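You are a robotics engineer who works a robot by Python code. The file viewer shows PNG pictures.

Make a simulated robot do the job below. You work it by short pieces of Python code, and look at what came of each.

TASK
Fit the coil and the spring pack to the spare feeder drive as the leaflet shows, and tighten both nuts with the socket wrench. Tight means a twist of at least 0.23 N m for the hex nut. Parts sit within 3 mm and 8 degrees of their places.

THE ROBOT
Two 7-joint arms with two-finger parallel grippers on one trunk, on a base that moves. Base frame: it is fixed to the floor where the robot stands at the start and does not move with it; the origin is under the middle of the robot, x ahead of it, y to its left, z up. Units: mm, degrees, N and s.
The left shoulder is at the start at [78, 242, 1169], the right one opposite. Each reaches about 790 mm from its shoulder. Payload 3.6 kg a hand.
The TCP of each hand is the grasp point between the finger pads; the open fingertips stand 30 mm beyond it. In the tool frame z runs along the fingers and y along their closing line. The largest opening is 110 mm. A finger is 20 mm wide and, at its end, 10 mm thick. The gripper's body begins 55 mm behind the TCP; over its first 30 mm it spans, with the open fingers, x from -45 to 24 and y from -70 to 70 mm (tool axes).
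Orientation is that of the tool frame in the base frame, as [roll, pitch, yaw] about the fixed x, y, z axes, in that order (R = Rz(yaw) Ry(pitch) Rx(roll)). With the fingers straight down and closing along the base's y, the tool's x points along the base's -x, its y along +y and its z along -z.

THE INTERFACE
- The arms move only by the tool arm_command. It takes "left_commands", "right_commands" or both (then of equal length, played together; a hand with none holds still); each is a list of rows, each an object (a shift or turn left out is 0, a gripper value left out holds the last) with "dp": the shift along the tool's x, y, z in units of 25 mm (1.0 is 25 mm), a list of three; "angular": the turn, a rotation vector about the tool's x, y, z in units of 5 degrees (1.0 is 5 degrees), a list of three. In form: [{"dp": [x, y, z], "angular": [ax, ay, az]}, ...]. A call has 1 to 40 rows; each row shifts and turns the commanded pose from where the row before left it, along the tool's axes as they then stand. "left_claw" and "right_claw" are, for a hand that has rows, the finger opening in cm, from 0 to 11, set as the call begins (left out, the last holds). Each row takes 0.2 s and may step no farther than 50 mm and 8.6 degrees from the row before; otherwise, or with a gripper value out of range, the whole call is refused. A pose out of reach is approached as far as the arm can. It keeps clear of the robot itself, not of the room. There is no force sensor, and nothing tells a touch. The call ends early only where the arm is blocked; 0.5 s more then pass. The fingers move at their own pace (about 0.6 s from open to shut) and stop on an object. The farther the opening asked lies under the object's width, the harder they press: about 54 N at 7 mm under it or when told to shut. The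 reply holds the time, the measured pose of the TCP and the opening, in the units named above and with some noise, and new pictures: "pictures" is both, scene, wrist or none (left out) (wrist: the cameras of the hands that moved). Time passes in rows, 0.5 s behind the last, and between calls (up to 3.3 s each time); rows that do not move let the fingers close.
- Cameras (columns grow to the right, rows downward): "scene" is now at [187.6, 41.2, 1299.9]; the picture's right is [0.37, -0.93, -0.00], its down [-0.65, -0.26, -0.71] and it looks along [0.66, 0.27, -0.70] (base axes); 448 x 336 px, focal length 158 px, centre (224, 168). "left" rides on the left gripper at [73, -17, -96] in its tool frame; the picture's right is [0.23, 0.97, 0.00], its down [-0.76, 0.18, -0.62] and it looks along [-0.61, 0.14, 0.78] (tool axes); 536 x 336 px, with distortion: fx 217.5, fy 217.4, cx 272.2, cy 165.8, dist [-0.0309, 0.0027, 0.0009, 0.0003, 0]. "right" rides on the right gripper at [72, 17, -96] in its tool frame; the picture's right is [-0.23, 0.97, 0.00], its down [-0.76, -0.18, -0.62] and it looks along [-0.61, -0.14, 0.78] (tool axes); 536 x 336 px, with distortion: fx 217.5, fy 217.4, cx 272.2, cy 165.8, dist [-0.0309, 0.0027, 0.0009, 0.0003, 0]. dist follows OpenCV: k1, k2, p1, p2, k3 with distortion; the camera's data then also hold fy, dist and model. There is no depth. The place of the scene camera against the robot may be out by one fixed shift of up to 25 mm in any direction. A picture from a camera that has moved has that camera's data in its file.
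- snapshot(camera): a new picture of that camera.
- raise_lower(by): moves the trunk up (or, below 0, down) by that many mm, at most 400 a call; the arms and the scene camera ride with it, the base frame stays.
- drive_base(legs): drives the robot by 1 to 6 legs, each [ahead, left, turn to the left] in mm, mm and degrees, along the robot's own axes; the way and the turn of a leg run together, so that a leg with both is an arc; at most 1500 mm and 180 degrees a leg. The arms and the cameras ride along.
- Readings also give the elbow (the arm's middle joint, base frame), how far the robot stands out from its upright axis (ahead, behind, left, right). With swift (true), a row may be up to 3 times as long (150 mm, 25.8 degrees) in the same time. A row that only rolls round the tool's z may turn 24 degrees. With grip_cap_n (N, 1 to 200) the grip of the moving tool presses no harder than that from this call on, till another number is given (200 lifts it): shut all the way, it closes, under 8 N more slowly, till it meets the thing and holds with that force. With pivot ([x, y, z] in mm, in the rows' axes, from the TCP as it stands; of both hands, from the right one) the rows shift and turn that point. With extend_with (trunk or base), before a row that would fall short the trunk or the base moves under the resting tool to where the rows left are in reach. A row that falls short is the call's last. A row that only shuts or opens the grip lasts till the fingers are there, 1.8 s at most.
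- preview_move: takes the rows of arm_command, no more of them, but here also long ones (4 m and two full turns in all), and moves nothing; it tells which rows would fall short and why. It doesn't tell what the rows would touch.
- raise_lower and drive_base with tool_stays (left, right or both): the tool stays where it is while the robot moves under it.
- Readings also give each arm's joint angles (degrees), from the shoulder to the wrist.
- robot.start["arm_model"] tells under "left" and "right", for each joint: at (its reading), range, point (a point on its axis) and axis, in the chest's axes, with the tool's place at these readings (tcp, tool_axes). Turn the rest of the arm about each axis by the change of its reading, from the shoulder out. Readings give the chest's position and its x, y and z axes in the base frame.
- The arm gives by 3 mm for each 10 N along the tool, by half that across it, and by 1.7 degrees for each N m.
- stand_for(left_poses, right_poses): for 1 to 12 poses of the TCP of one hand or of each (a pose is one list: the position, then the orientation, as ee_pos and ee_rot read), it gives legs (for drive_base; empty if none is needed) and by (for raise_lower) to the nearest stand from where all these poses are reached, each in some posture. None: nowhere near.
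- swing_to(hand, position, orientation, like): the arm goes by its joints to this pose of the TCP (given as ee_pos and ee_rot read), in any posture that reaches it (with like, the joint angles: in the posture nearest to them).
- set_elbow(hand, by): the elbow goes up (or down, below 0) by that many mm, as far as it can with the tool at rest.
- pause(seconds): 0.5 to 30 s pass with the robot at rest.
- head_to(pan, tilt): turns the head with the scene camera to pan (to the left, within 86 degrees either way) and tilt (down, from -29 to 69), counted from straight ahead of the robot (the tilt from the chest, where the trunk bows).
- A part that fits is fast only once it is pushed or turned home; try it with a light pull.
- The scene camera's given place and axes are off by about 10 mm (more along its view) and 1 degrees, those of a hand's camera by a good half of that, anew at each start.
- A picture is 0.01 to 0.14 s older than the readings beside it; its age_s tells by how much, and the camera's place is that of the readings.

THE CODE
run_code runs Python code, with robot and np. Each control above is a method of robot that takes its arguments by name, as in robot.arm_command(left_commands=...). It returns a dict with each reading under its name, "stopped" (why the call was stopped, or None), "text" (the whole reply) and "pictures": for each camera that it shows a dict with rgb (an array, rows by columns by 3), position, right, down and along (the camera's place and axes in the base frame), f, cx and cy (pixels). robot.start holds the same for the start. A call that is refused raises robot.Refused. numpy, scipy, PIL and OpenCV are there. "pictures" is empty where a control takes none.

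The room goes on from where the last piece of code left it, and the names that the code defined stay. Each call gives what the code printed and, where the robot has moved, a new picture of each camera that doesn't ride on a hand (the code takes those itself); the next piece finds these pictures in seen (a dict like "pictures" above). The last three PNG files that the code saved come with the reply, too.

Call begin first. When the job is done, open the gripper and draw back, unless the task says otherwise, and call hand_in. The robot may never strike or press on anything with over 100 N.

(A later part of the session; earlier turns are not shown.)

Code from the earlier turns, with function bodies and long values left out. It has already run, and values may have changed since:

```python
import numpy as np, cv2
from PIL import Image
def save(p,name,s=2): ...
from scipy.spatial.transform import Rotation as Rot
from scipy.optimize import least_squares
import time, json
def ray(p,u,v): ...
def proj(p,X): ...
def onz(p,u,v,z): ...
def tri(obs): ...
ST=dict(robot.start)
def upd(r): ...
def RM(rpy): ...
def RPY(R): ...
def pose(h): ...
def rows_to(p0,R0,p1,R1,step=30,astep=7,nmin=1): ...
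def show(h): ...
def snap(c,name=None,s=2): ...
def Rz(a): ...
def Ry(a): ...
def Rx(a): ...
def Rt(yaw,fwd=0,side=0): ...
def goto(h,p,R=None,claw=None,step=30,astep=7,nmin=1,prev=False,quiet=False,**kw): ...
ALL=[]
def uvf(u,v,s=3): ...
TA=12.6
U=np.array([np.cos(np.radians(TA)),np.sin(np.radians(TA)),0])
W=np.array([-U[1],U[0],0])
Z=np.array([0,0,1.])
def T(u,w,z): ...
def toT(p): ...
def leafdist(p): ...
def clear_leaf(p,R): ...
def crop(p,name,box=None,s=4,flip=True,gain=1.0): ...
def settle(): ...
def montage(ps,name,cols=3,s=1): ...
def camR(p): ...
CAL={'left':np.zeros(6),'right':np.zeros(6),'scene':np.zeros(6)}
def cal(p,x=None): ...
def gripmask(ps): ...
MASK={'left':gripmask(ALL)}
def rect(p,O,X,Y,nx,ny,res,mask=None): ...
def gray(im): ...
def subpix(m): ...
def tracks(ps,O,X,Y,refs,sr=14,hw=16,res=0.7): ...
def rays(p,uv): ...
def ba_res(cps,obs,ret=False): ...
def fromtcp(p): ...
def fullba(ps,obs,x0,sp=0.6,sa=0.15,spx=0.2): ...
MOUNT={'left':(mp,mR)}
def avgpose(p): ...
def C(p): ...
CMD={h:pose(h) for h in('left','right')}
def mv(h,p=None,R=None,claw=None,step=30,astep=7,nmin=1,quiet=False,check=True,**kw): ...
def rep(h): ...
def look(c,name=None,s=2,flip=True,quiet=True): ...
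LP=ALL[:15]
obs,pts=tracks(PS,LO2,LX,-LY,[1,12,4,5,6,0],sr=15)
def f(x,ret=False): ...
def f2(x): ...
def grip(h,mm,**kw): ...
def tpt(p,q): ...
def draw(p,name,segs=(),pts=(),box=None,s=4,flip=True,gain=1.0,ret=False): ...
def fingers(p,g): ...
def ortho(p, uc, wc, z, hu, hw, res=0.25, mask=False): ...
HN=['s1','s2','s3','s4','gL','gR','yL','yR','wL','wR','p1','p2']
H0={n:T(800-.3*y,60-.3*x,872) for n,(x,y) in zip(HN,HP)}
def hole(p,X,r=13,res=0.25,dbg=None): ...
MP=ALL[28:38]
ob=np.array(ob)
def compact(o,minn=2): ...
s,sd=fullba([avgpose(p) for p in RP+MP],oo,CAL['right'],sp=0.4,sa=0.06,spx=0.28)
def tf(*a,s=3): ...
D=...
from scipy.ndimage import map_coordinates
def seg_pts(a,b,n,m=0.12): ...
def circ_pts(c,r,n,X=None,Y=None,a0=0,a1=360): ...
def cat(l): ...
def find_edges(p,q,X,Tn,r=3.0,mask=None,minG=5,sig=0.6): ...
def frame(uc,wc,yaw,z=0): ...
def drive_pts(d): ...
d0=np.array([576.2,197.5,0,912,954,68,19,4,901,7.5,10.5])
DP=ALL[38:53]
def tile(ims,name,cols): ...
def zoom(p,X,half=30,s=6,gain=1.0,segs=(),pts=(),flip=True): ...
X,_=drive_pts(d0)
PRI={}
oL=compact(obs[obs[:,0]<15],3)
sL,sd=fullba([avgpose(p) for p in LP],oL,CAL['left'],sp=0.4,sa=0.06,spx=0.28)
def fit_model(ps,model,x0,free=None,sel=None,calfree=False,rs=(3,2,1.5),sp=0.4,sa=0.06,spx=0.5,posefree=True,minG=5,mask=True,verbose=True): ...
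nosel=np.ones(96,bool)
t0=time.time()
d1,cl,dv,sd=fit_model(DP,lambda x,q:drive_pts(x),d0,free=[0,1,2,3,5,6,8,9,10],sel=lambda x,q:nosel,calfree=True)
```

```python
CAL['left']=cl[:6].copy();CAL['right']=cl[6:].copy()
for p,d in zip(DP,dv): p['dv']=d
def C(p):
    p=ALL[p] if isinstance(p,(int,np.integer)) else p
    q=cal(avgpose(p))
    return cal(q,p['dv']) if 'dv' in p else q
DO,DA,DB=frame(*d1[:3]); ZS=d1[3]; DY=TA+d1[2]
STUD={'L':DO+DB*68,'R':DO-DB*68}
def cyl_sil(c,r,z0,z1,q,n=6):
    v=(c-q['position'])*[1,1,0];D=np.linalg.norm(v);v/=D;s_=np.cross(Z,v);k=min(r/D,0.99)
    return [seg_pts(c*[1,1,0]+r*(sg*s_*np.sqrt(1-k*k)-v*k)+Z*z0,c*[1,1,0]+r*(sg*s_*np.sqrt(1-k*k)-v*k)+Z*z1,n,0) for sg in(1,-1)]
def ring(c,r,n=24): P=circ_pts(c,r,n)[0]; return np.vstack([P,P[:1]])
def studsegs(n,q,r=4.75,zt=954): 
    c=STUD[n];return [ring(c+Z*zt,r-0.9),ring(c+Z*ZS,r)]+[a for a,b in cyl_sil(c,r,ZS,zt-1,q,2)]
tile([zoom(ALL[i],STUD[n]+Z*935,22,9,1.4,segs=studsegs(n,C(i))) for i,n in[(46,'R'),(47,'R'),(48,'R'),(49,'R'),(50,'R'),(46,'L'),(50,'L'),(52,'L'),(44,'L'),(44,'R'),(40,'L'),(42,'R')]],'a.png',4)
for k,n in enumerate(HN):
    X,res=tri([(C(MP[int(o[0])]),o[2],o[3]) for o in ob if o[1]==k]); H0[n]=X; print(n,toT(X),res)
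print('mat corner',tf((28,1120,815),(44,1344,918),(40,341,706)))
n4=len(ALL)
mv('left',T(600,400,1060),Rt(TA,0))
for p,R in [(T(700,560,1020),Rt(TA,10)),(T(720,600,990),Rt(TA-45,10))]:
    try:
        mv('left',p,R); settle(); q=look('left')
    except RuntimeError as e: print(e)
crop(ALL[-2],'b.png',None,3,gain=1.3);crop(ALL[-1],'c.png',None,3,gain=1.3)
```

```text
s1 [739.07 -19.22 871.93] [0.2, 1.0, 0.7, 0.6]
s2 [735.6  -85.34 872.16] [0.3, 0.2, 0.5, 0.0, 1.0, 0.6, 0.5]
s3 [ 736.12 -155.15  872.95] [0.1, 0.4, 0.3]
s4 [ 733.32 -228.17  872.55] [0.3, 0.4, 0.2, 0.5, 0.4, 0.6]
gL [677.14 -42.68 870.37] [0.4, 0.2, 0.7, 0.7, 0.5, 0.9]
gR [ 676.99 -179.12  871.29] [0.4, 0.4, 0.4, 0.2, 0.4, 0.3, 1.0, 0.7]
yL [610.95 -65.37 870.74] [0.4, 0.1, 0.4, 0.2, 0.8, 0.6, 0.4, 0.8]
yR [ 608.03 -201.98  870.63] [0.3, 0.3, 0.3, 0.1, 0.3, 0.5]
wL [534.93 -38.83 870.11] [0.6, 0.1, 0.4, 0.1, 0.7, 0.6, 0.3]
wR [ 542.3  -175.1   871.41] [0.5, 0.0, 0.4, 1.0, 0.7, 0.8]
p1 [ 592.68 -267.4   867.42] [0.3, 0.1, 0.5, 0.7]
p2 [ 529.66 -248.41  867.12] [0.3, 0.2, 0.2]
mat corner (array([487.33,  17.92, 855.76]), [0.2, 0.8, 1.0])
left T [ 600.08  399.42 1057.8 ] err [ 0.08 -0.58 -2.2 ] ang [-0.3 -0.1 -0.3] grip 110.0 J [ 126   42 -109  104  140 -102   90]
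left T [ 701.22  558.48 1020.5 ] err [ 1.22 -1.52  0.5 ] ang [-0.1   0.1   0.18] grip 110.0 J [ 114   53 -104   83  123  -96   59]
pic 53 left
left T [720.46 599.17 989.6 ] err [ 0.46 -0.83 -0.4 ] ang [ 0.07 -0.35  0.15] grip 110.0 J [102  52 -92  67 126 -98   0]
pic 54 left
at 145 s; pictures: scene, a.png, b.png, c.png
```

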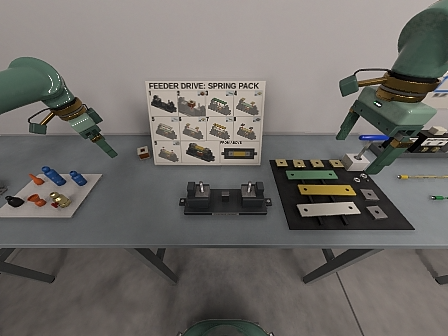

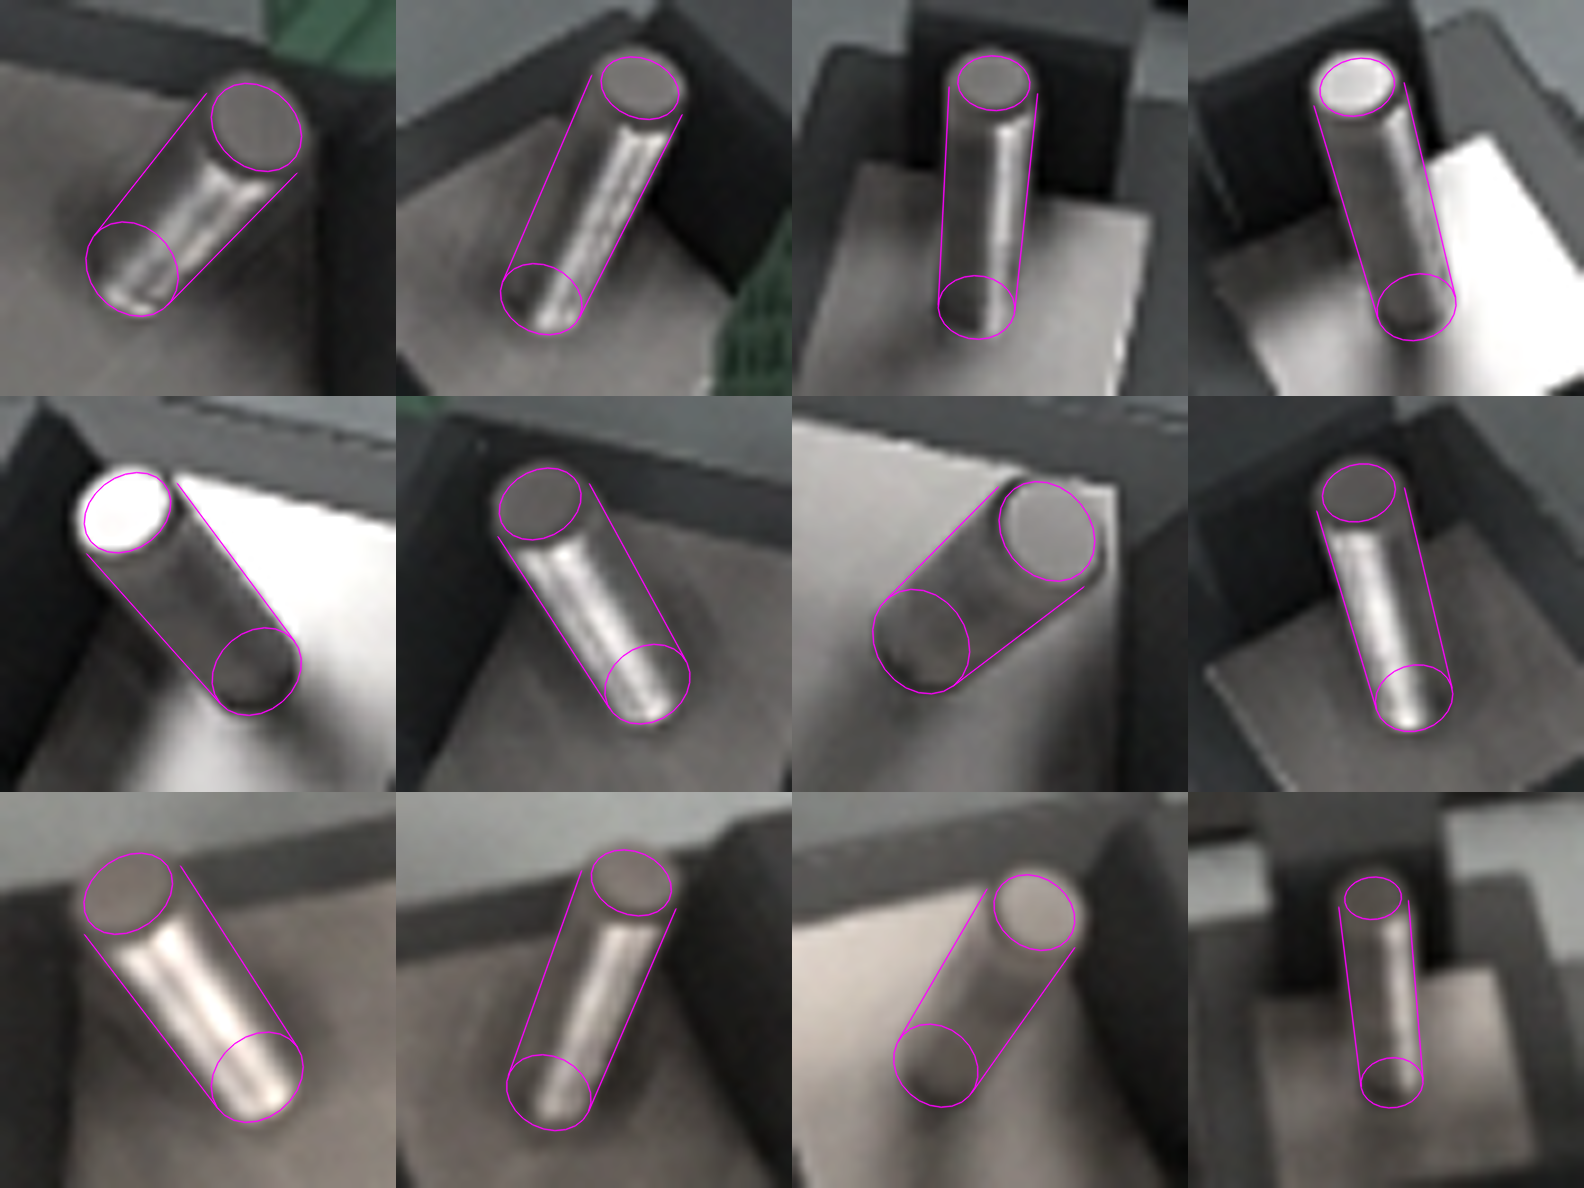

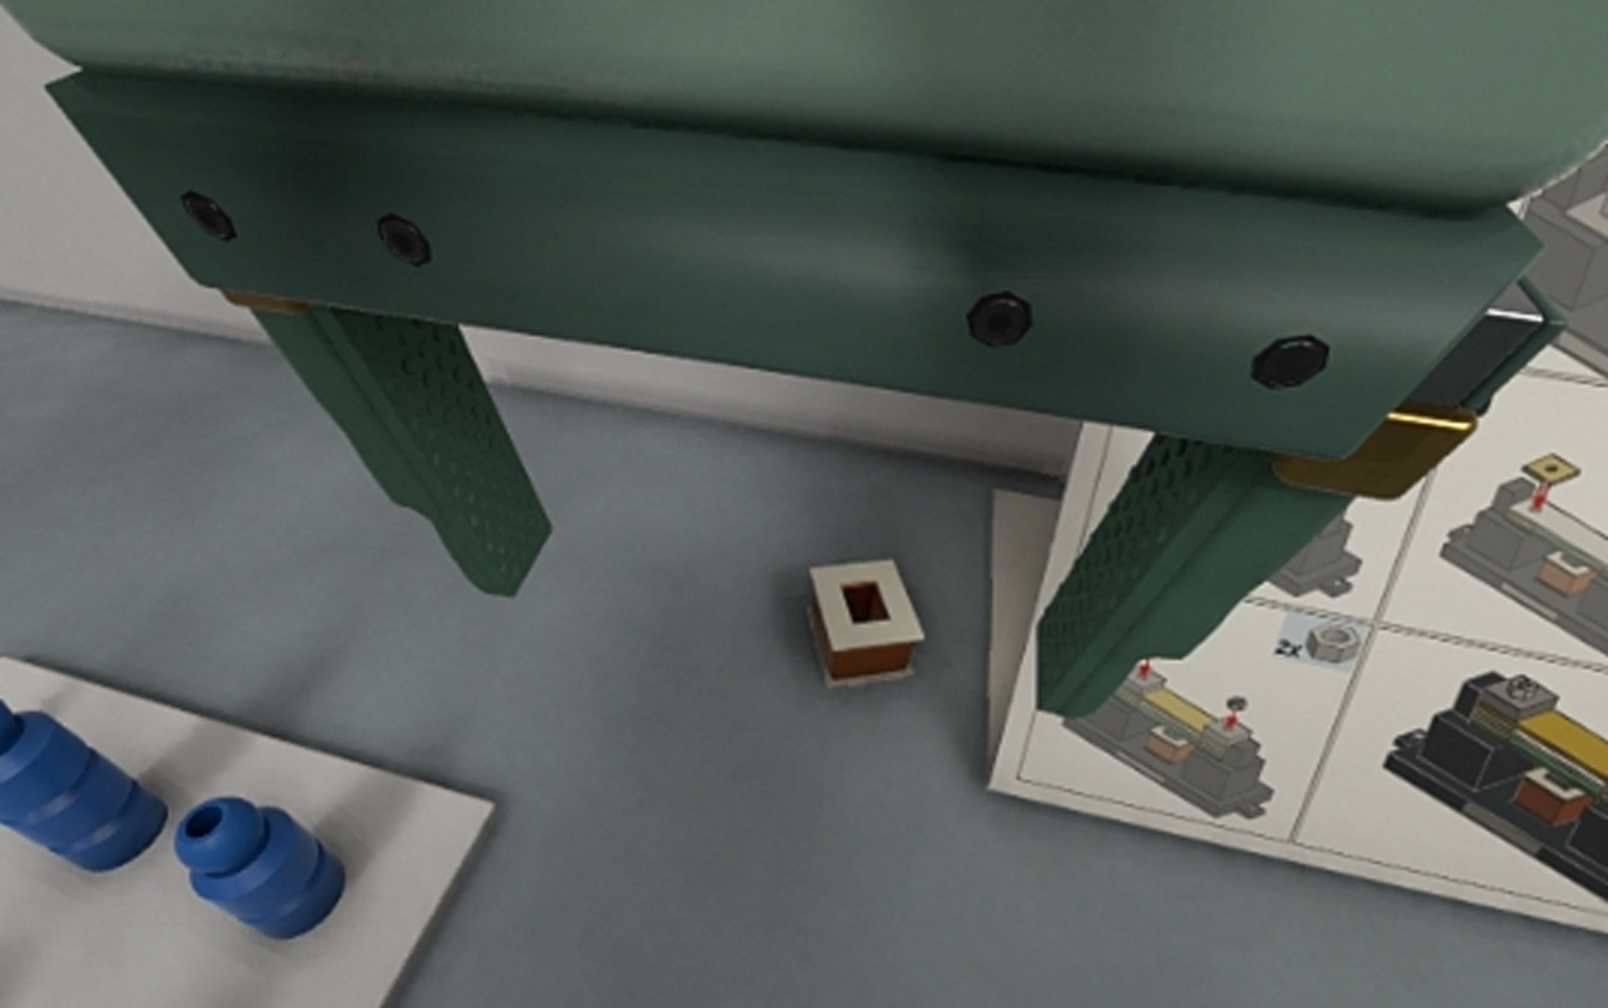

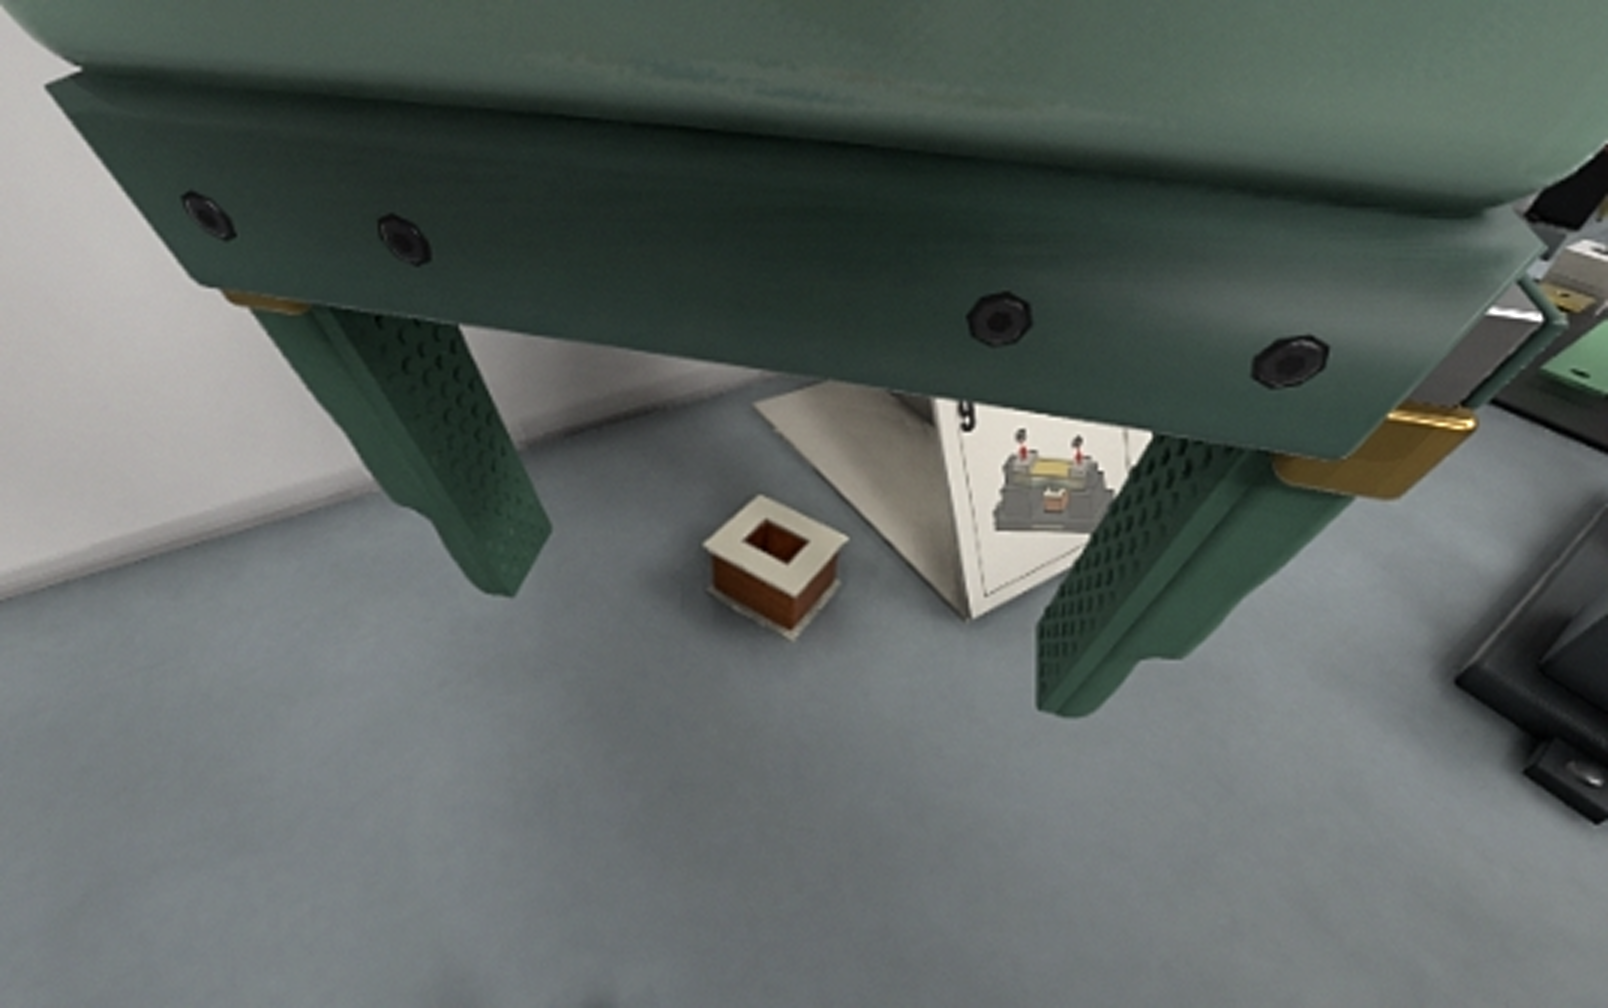

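```python
cs=[tf((53,*a),(54,*b)) for a,b in [((808,567),(702,545)),((891,559),(759,494)),((924,638),(849,539)),((832,648),(795,597)),((829,687),(793,639)),((989,790),(971,617)),((994,489),(752,404))]]
for c in cs: print(c)
def rect_pts(O,A,B,ha,hb,n=6,m=0.15):
    cs=[O+A*a*ha+B*b*hb for a,b in[(-1,1),(-1,-1),(1,-1),(1,1),(-1,1)]]
    return [seg_pts(cs[i],cs[i+1],n,m) for i in range(4)]
def rect_seg(O,A,B,ha,hb): return np.array([O+A*a*ha+B*b*hb for a,b in[(-1,1),(-1,-1),(1,-1),(1,1),(-1,1)]])
def coil_pts(x,q=None):
    O,A,B=frame(x[0],x[1],x[2],x[3]); return cat(rect_pts(O,A,B,x[4],x[5],8)+rect_pts(O,A,B,x[6],x[7],4,0.2))
cc=np.mean([c[0] for c in cs[:4]],0); dd=cs[0][0]+cs[1][0]-cs[2][0]-cs[3][0]; print(cc,np.degrees(np.arctan2(dd[1],dd[0])))
xc,_,_,_=fit_model(ALL[53:55],coil_pts,[cc[0],cc[1],np.degrees(np.arctan2(dd[1],dd[0])),cc[2],23,20,11.5,8.5])
tile([zoom(ALL[i],T(*xc[[0,1,3]]),35,9,1.4,pts=coil_pts(xc)[0]) for i in(53,54)],'a.png',2)
```

```text
(array([821.43, 567.75, 882.89]), [0.2, 0.2])
(array([838.4 , 531.17, 881.66]), [0.5, 0.5])
(array([796.3 , 512.37, 880.8 ]), [0.2, 0.2])
(array([780.78, 549.11, 881.31]), [0.0, 0.0])
(array([781.41, 547.88, 853.03]), [0.5, 0.5])
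(array([749.89, 478.74, 856.53]), [1.3, 1.3])
(array([941.8 , 475.74, 853.63]), [0.4, 0.4])
[809.23 540.1  881.66] 24.345450890802656
fit [810.14 539.4   23.66 880.31  23.35  20.29  11.11   8.28] sd [1.22 0.52 0.54 1.4  0.21 0.19 0.22 0.2 ] n 96 med px 0.08
at 145 s; pictures: a.png
```

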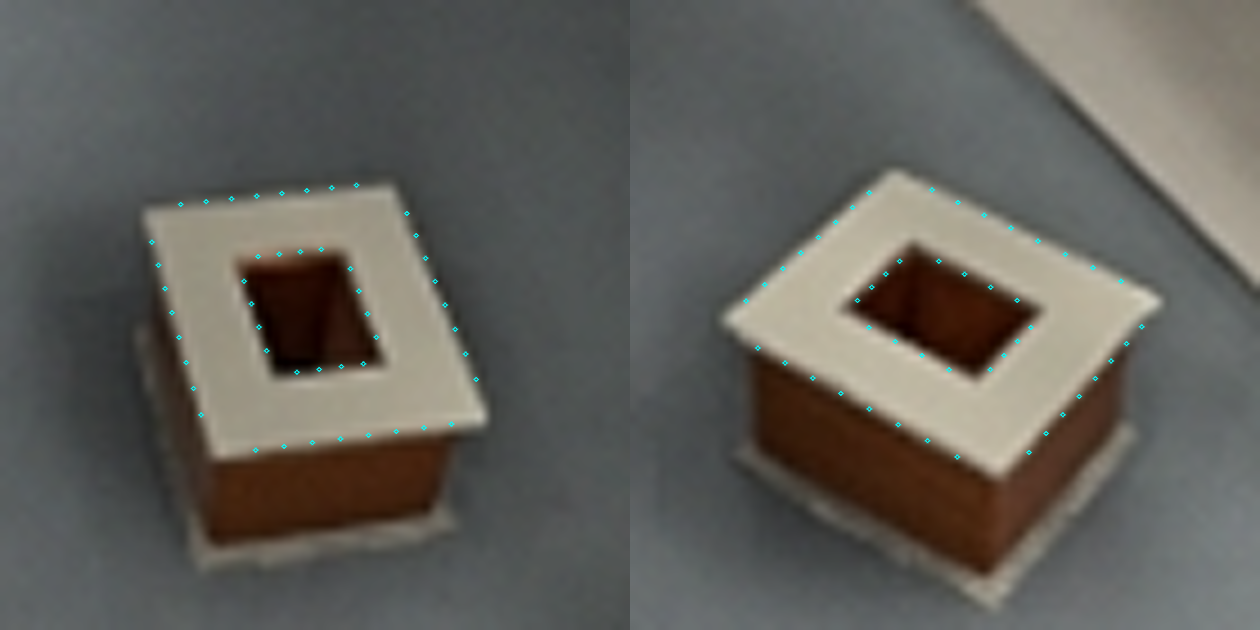

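```python
print('badge',tf((40,682,323),(42,1362,582),(41,1002,315)))
for i,u,v in[(40,700,560),(40,1200,473),(50,700,540)]: print('edge',toT(onz(C(i),*uvf(u,v),853.5)))
def prev(h,p,R):
    r=robot.preview_move(**{h+'_commands':rows_to(*CMD[h],np.array(p,float),R,60,12)});print(r['text'])
prev('left',T(810,539,895),Rt(TA-66.3))
prev('right',T(745,-290,1000),Rt(TA-90))
prev('right',T(733,-228,895),Rt(TA-90))
print(toT(ST['chest position']),ST['chest axes'])
r=robot.stand_for(left_poses=[[*T(810,539,895),*RPY(Rt(TA-66.3))]],right_poses=[[*T(745,-290,1000),*RPY(Rt(TA-90))],[*T(576,266,1120),*RPY(Rt(TA-90))]]);print(r['text'])
```

```text
badge (array([267.07, 198.4 , 878.85]), [4.1, 4.4, 6.9])
edge [442.55 185.28 853.5 ]
edge [445.85 476.44 853.5 ]
edge [449.46 131.19 853.5 ]
left hand would fall short: row 3 (row 3: the arm is stretched; short by 34.0 mm and 5.0 degrees; the last pose is in reach with the trunk moved by -200.0 mm; with extend_with the robot looks for a place from which the rows are in reach)
right hand would fall short: row 5 (row 5: the arm is stretched; short by 3.0 mm and 0.0 degrees; the last pose is in reach with the trunk moved by -50.0 mm; with extend_with the robot looks for a place from which the rows are in reach)
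every row is in reach
[ 174.67  199.71 1168.2 ] [[0.9635, 0.21, -0.1658], [-0.213, 0.9771, 0.0], [0.162, 0.0353, 0.9862]]
legs: [[150.0, 0.0, 0.0]]
by: 0.0
at 145 s; pictures: scene
```

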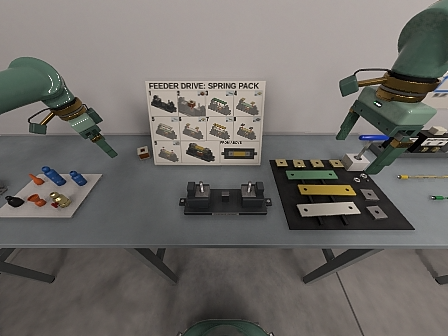

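```python
mv('left',T(660,590,1040),Rt(TA-66.3)); mv('right',T(560,-100,1080))
r=upd(robot.drive_base(legs=[[70,0,0]])); print(ST['robot x, y, heading'],toT([*ST['robot x, y, heading'][:2],0]))
CMD={h:pose(h) for h in('left','right')}
rep('left');rep('right')
prev('left',T(810,539,895),Rt(TA-66.3))
prev('right',T(745,-290,1050),Rt(TA-90))
```

```text
left T [ 661.03  587.75 1040.5 ] err [ 1.03 -2.25  0.5 ] ang [-0.  0.  0.] grip 110.0 J [ 112   57  -96   82  135 -116   -2]
right T [ 558.94 -100.04 1079.5 ] err [-1.06 -0.04 -0.5 ] ang [ 0.  -0.1  0.2] grip 110.0 J [ 135   59 -115  112 -106  109  -77]
[135.7, 233.4, 12.2] [183.35 198.18   0.  ]
left T [ 731.6   588.99 1039.9 ] err [0. 0. 0.] ang [0. 0. 0.] grip 110.0 J [ 112   57  -97   82  135 -116   -2]
right T [ 629.75 -100.91 1079.1 ] err [0. 0. 0.] ang [0. 0. 0.] grip 110.0 J [ 135   59 -115  111 -106  109  -77]
every row is in reach
every row is in reach
at 149 s; pictures: scene
```

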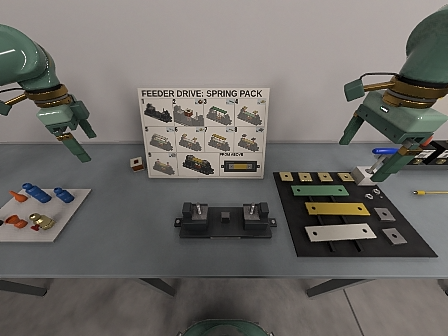

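```python
def tip2tcp(P,R,d=30): return np.array(P)-R[:,2]*d
Rc=Rt(TA+xc[2]-90,10)
mv('left',tip2tcp(T(795,575,950),Rc),Rc,claw=70); settle(); a=look('left')
mv('left',tip2tcp(T(805,552,905),Rc),Rc); settle(); b=look('left')
xc,_,_,_=fit_model([ALL[53],ALL[54],a,b],coil_pts,xc,mask=False)
draw(b,'a.png',fingers(b,b['grip']),coil_pts(xc)[0],s=3,gain=1.3)
```

```text
left T [789.22 578.57 980.2 ] err [-3.69 -1.2   0.66] ang [0.14 0.17 0.02] grip 70.0 J [ 100   49  -90   64  129 -102  -20]
pic 55 left
left T [801.5  556.05 934.3 ] err [-1.41 -0.72 -0.24] ang [0.14 0.17 0.02] grip 70.0 J [ 94  45 -89  61 124 -95 -22]
pic 56 left
fit [810.62 539.22  23.68 879.58  23.11  20.41  11.35   8.34] sd [0.5  0.42 0.3  0.76 0.13 0.12 0.11 0.13] n 192 med px 0.12
at 152 s; pictures: scene, a.png
```

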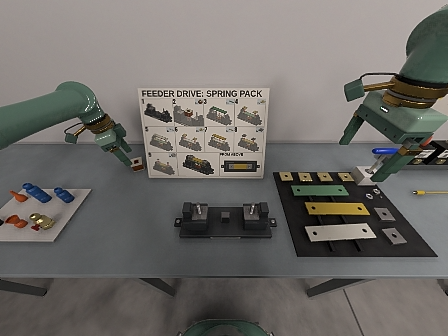

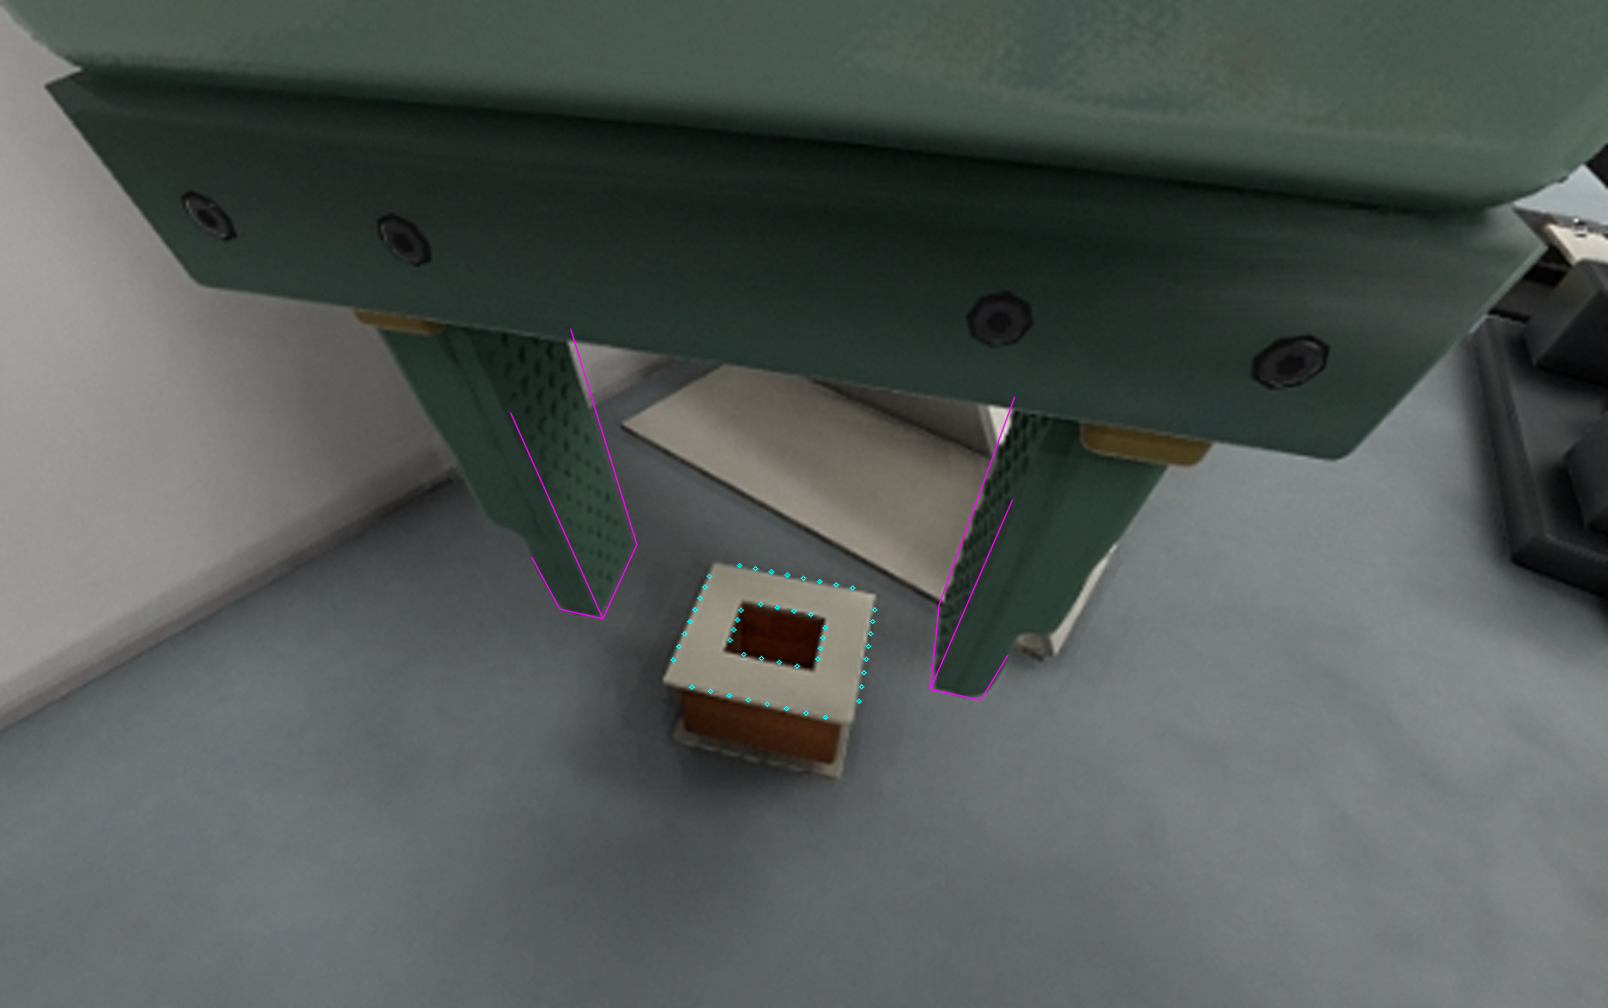

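```python
def est(p):
    q=avgpose(p)
    if 'dv' in p: q=cal(q,p['dv'])
    mp,mR=MOUNT[p['cam']]; R=camR(q)@mR.T; R=Rot.from_matrix(R).as_matrix(); return q['position']-R@mp,R
def rebase(h,p=None,k=0.6,kr=None):
    if p is None: p=look(h)
    kr=k if kr is None else kr
    e,Re=est(p); c,Rc_=CMD[h]
    rv=Rot.from_matrix(Re@Rc_.T).as_rotvec()
    CMD[h]=(c+k*(e-c),Rot.from_rotvec(kr*rv).as_matrix()@Rc_)
    print('rebase',h,toT(e-c),toT(np.degrees(rv)))
    return p
rebase('left',b)
Rc=Rt(TA+xc[2]-90,10)
mv('left',tip2tcp(T(xc[0],xc[1],885),Rc),Rc,claw=64,step=10)
mv('left',tip2tcp(T(xc[0],xc[1],862.5),Rc),Rc,step=6);settle(); b=look('left')
draw(b,'a.png',fingers(b,b['grip']),coil_pts(xc)[0],box=(160,40,380,220),s=6,gain=1.3)
print(toT(est(b)[0]-CMD['left'][0]))
```

```text
rebase left [-0.6  -1.27 -0.46] [0.14 0.07 0.08]
left T [806.61 544.05 915.3 ] err [-1.92  0.06  0.76] ang [0.14 0.17 0.01] grip 64.1 J [ 92  43 -89  60 123 -93 -23]
left T [805.94 544.3  892.2 ] err [-2.59  0.31  0.16] ang [0.14 0.17 0.01] grip 64.1 J [ 90  42 -89  58 121 -90 -24]
pic 57 left
[-2.    0.67  0.68]
at 154 s; pictures: scene, a.png
```

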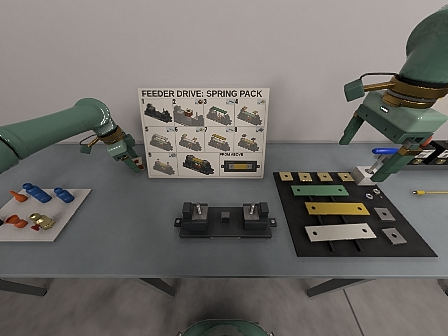

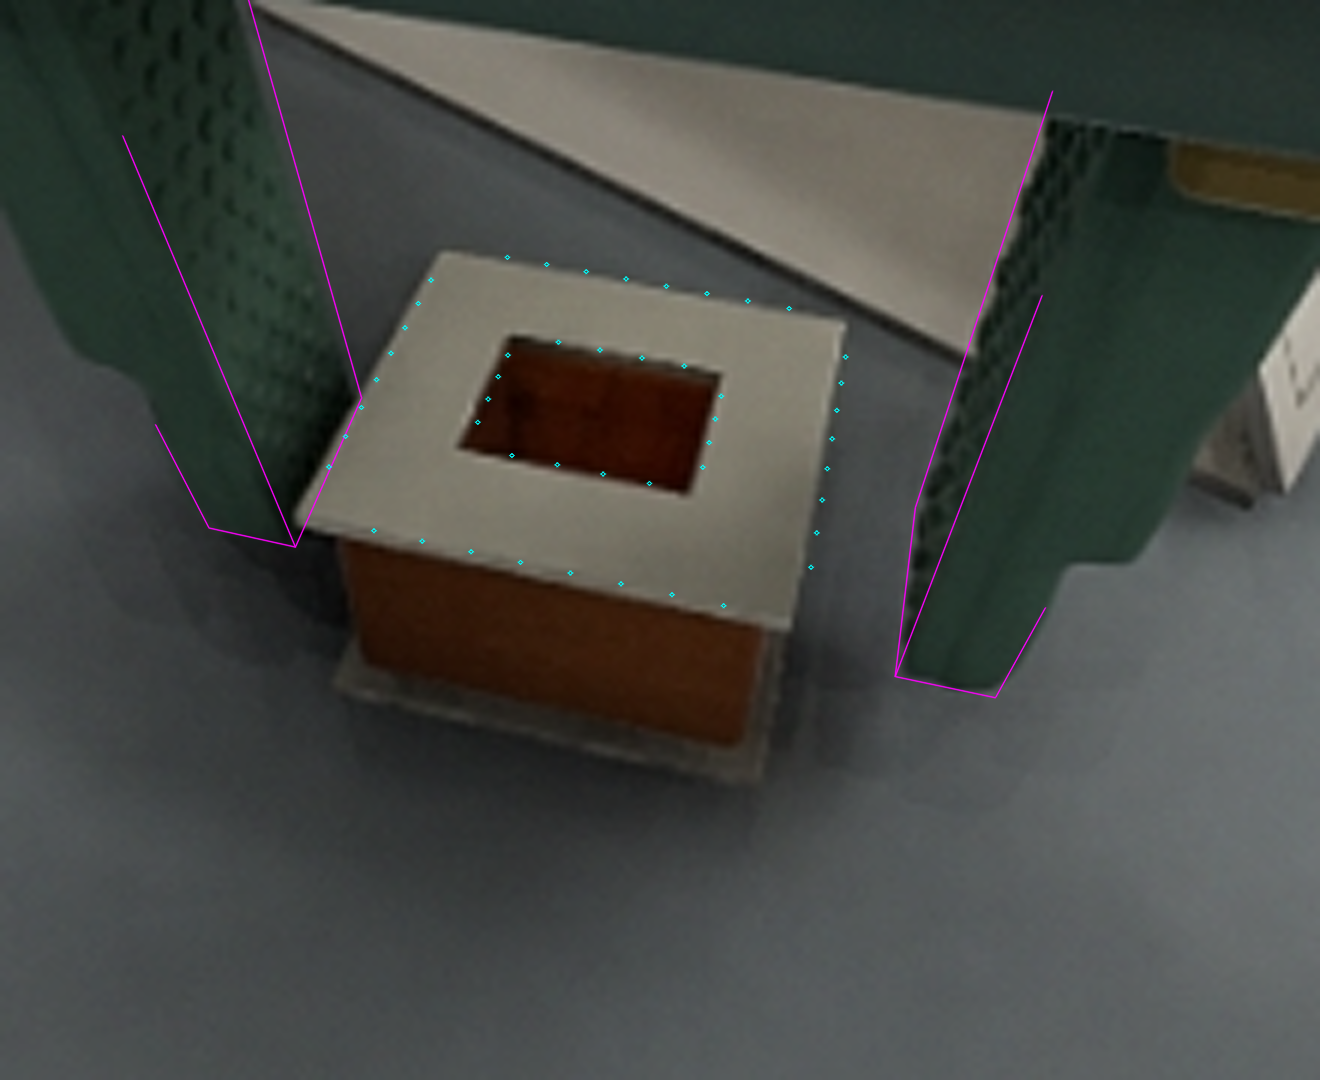

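```python
def relocate(p,model,x0,free,**kw):
    # fit the object in one picture (pose of the picture held fixed)
    return fit_model([p],model,x0,free=free,posefree=False,mask=False,**kw)[0]
x1=relocate(b,coil_pts,xc,[0,1,2])
e,Re=est(b)
d=tip2tcp(T(x1[0],x1[1],862.5),Rc)-e; print(toT(d))
mv('left',CMD['left'][0]+d*[1,1,0]); CMD['left']=(tip2tcp(T(xc[0],xc[1],862.5),Rc),CMD['left'][1])
grip('left',0,grip_cap_n=22); settle(); rep('left')
g0=look('left')
mv('left',CMD['left'][0]+Z*25,step=6); settle(); g1=look('left')
tile([draw(p,None,fingers(p,p['grip']),(),box=(190,40,350,200),s=5,gain=1.3,ret=True) for p in(g0,g1)],'a.png',2)
```

```text
fit [810.95 540.23  23.59 879.58  23.11  20.41  11.35   8.34] sd [0.08 0.12 0.41] n 48 med px 0.19
[ 2.33  0.33 -0.68]
left T [808.05 543.62 892.4 ] err [-2.81 -0.7   0.36] ang [0.14 0.17 0.01] grip 64.1 J [ 90  42 -88  57 121 -90 -25]
left grip 45.6
left T [808.34 543.56 891.6 ] err [-0.19 -0.43 -0.44] ang [ 0.08 -0.18  0.06] grip 45.6 J [ 89  42 -88  58 120 -90 -25]
pic 58 left
left T [809.73 543.35 918.  ] err [ 1.2  -0.64  0.96] ang [ 0.13 -0.05  0.04] grip 45.6 J [ 94  43 -91  59 124 -92 -23]
pic 59 left
at 160 s; pictures: scene, a.png
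```

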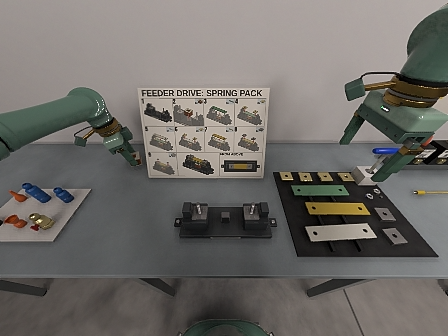

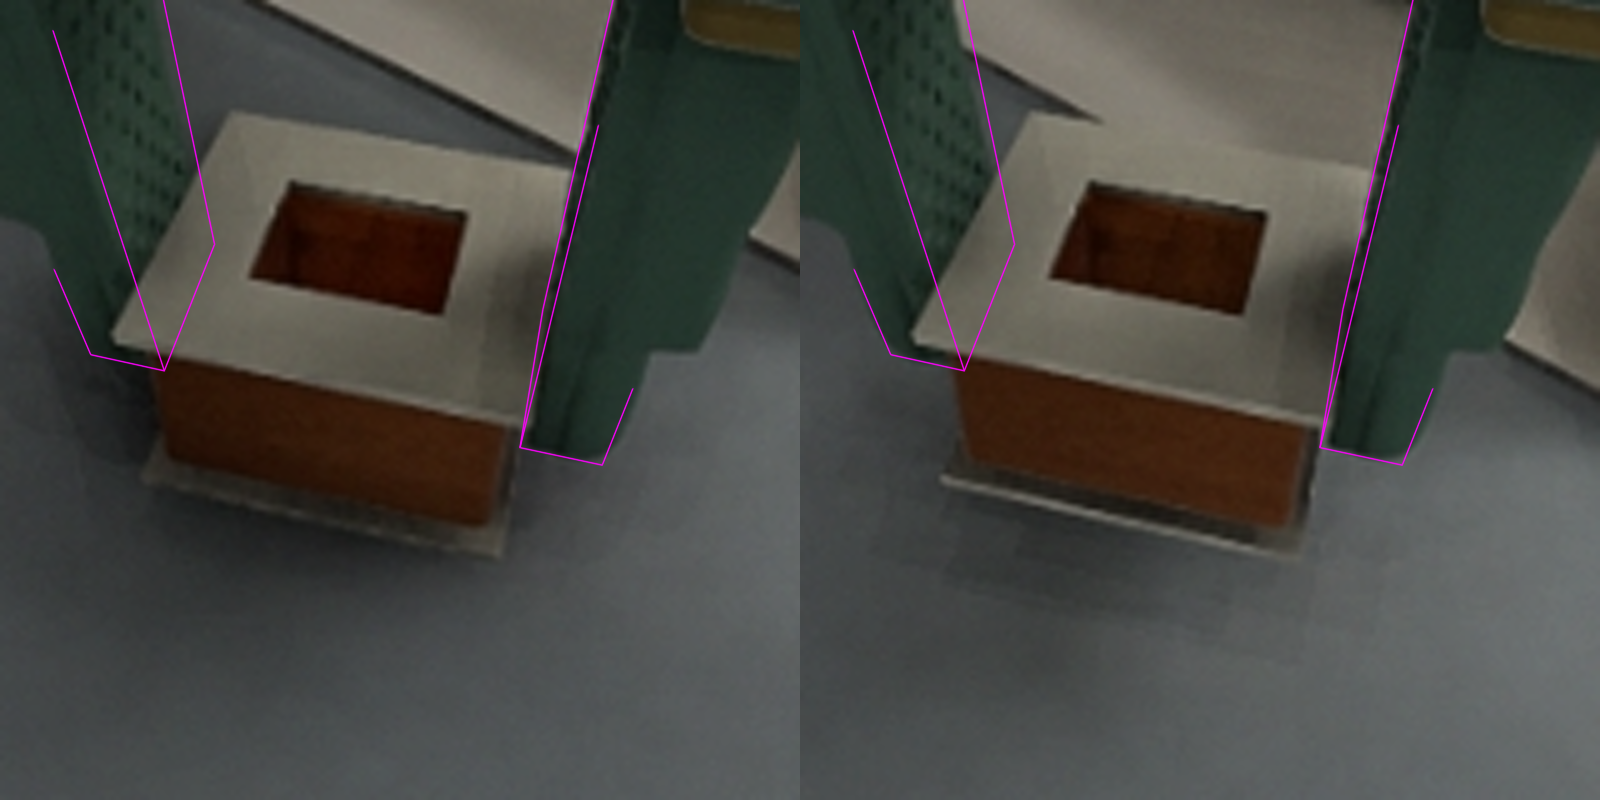

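```python
x2=relocate(g0,coil_pts,np.r_[x1[0],x1[1],x1[2],xc[3:]],[0,1,2,3])
x2=relocate(g0,coil_pts,np.r_[x1[0],x1[1],x1[2],xc[3:]],[0,1,2])
def inhand(p,O,Rp):
    e,Re=est(p); return Re.T@(O-e),Re.T@Rp
HELD=inhand(g0,T(*x2[[0,1,3]]),Rz(TA+x2[2])); print(HELD[0],RPY(HELD[1]))
def tool_for(O,Rp,H=None):
    H=HELD if H is None else H
    R=Rp@H[1].T; return O-R@H[0],R
Rp=Rz(DY+90)
p,R=tool_for(DO+Z*1020,Rp); print(toT(p),RPY(R))
mv('left',T(770,580,1010),step=15)
mv('left',T(660,480,1040),Rt(TA-30,10),step=20)
mv('left',p,R,step=20)
mv('left',*tool_for(DO+Z*960,Rp),step=12); settle(); b=rebase('left')
mv('left',*tool_for(DO+Z*940,Rp),step=8); settle(); b=look('left')
def core_segs(): return [rect_seg(DO+Z*d1[8],DA,DB,d1[9],d1[10])]
def held_world(p,H=None):
    H=HELD if H is None else H
    e,Re=est(p);return e+Re@H[0],Re@H[1]
def coil_segs(p):
    O,R=held_world(p);A,B,Cz=R.T
    return [rect_seg(O-Cz*k,A,B,*dd) for k in(0,27.5) for dd in[(xc[4],xc[5]),(xc[6],xc[7])]]
draw(b,'a.png',coil_segs(b),drive_pts(d1)[0],box=(100,0,450,220),s=4,gain=1.4)
```

```text
fit [810.72 540.13  23.62 880.08  23.11  20.41  11.35   8.34] sd [0.18 0.25 0.42 0.3 ] n 48 med px 0.24
fit [811.05 539.66  23.46 879.58  23.11  20.41  11.35   8.34] sd [0.08 0.12 0.42] n 48 med px 0.24
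[-3.14  0.12 13.29] [-170.02   -0.24   90.28]
[ 570.66  197.79 1032.55] [ 179.81    9.98 -167.41]
left T [ 771.18  580.86 1009.1 ] err [ 1.18  0.86 -0.9 ] ang [-0.04  0.09  0.11] grip 26.6 J [ 103   53  -90   71  132 -106  -14]
left T [ 659.6   481.41 1040.2 ] err [-0.4   1.41  0.2 ] ang [ 0.09 -0.05  0.12] grip 0.0 J [ 115   63  -98  114  126 -100   52]
left T [ 568.55  199.68 1033.8 ] err [-2.11  1.89  1.25] ang [ 0.31 -0.22  0.07] grip 0.0 J [ 125   12 -105  116  125  -88  126]
left T [570.26 198.17 973.4 ] err [-0.4   0.38  0.85] ang [ 0.31 -0.12 -0.03] grip 0.0 J [ 118   10 -110  116  114  -84  129]
pic 60 left
rebase left [-0.86  0.5   0.63] [ 0.18 -0.21 -0.11]
left T [570.47 198.64 950.9 ] err [-0.19  0.84 -1.65] ang [-0.18 -0.12 -0.02] grip 0.0 J [ 116   10 -111  116  110  -82  130]
pic 61 left
at 171 s; pictures: scene, a.png
```

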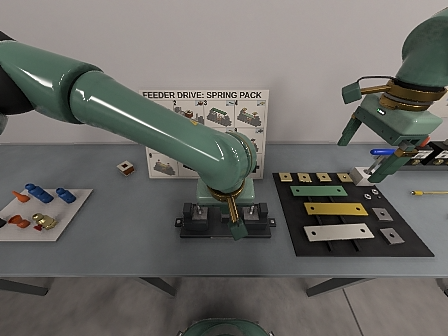

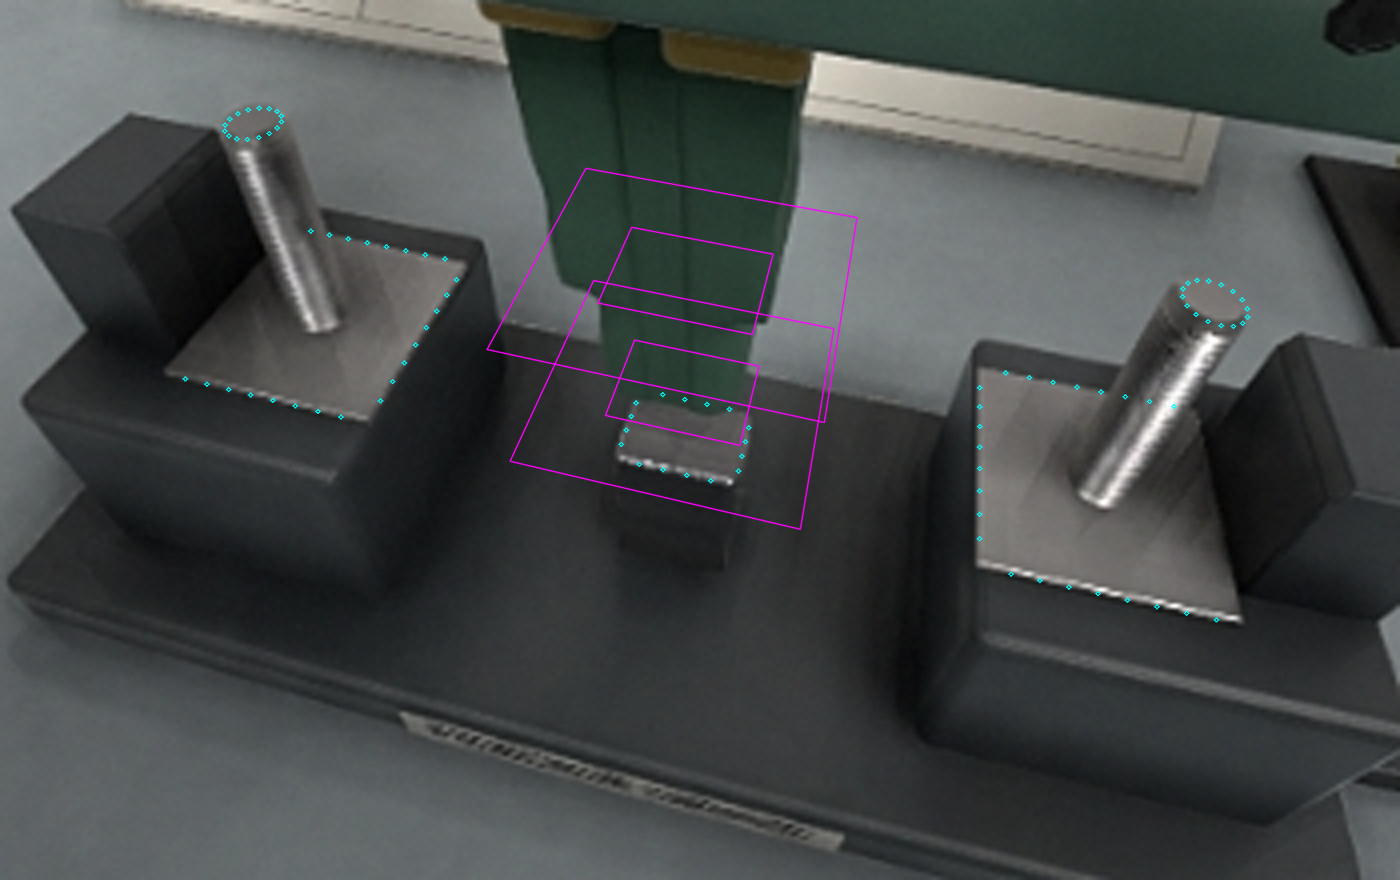

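```python
mv('left',T(571,198,1040),step=15)
mv('left',T(660,480,1040),Rt(TA,5),step=25,claw=110)
mv('left',T(720,560,990),Rt(TA,5));settle();a=look('left')
mv('left',T(750,600,970),Rt(TA-60,5));settle();b=look('left')
crop(a,'a.png',(100,0,440,230),4,gain=1.3);crop(b,'b.png',(100,0,440,230),4,gain=1.3)
```

```text
left T [ 570.89  200.49 1038.1 ] err [-0.11  2.49 -1.9 ] ang [-0.28 -0.22 -0.04] grip 0.0 J [ 125   12 -104  115  126  -88  126]
left T [ 659.75  481.17 1040.1 ] err [-0.25  1.17  0.1 ] ang [-0.4   0.1   0.07] grip 109.9 J [ 122   58 -108  111  130 -101   83]
left T [718.39 561.51 987.8 ] err [-1.61  1.51 -2.2 ] ang [-0.5   0.1   0.06] grip 109.9 J [ 112   59 -106   93  123  -96   62]
pic 62 left
left T [750.38 600.57 968.9 ] err [ 0.38  0.57 -1.1 ] ang [-0.48 -0.16  0.09] grip 109.9 J [101  56 -95  75 126 -99 -10]
pic 63 left
at 180 s; pictures: scene, a.png, b.png
```

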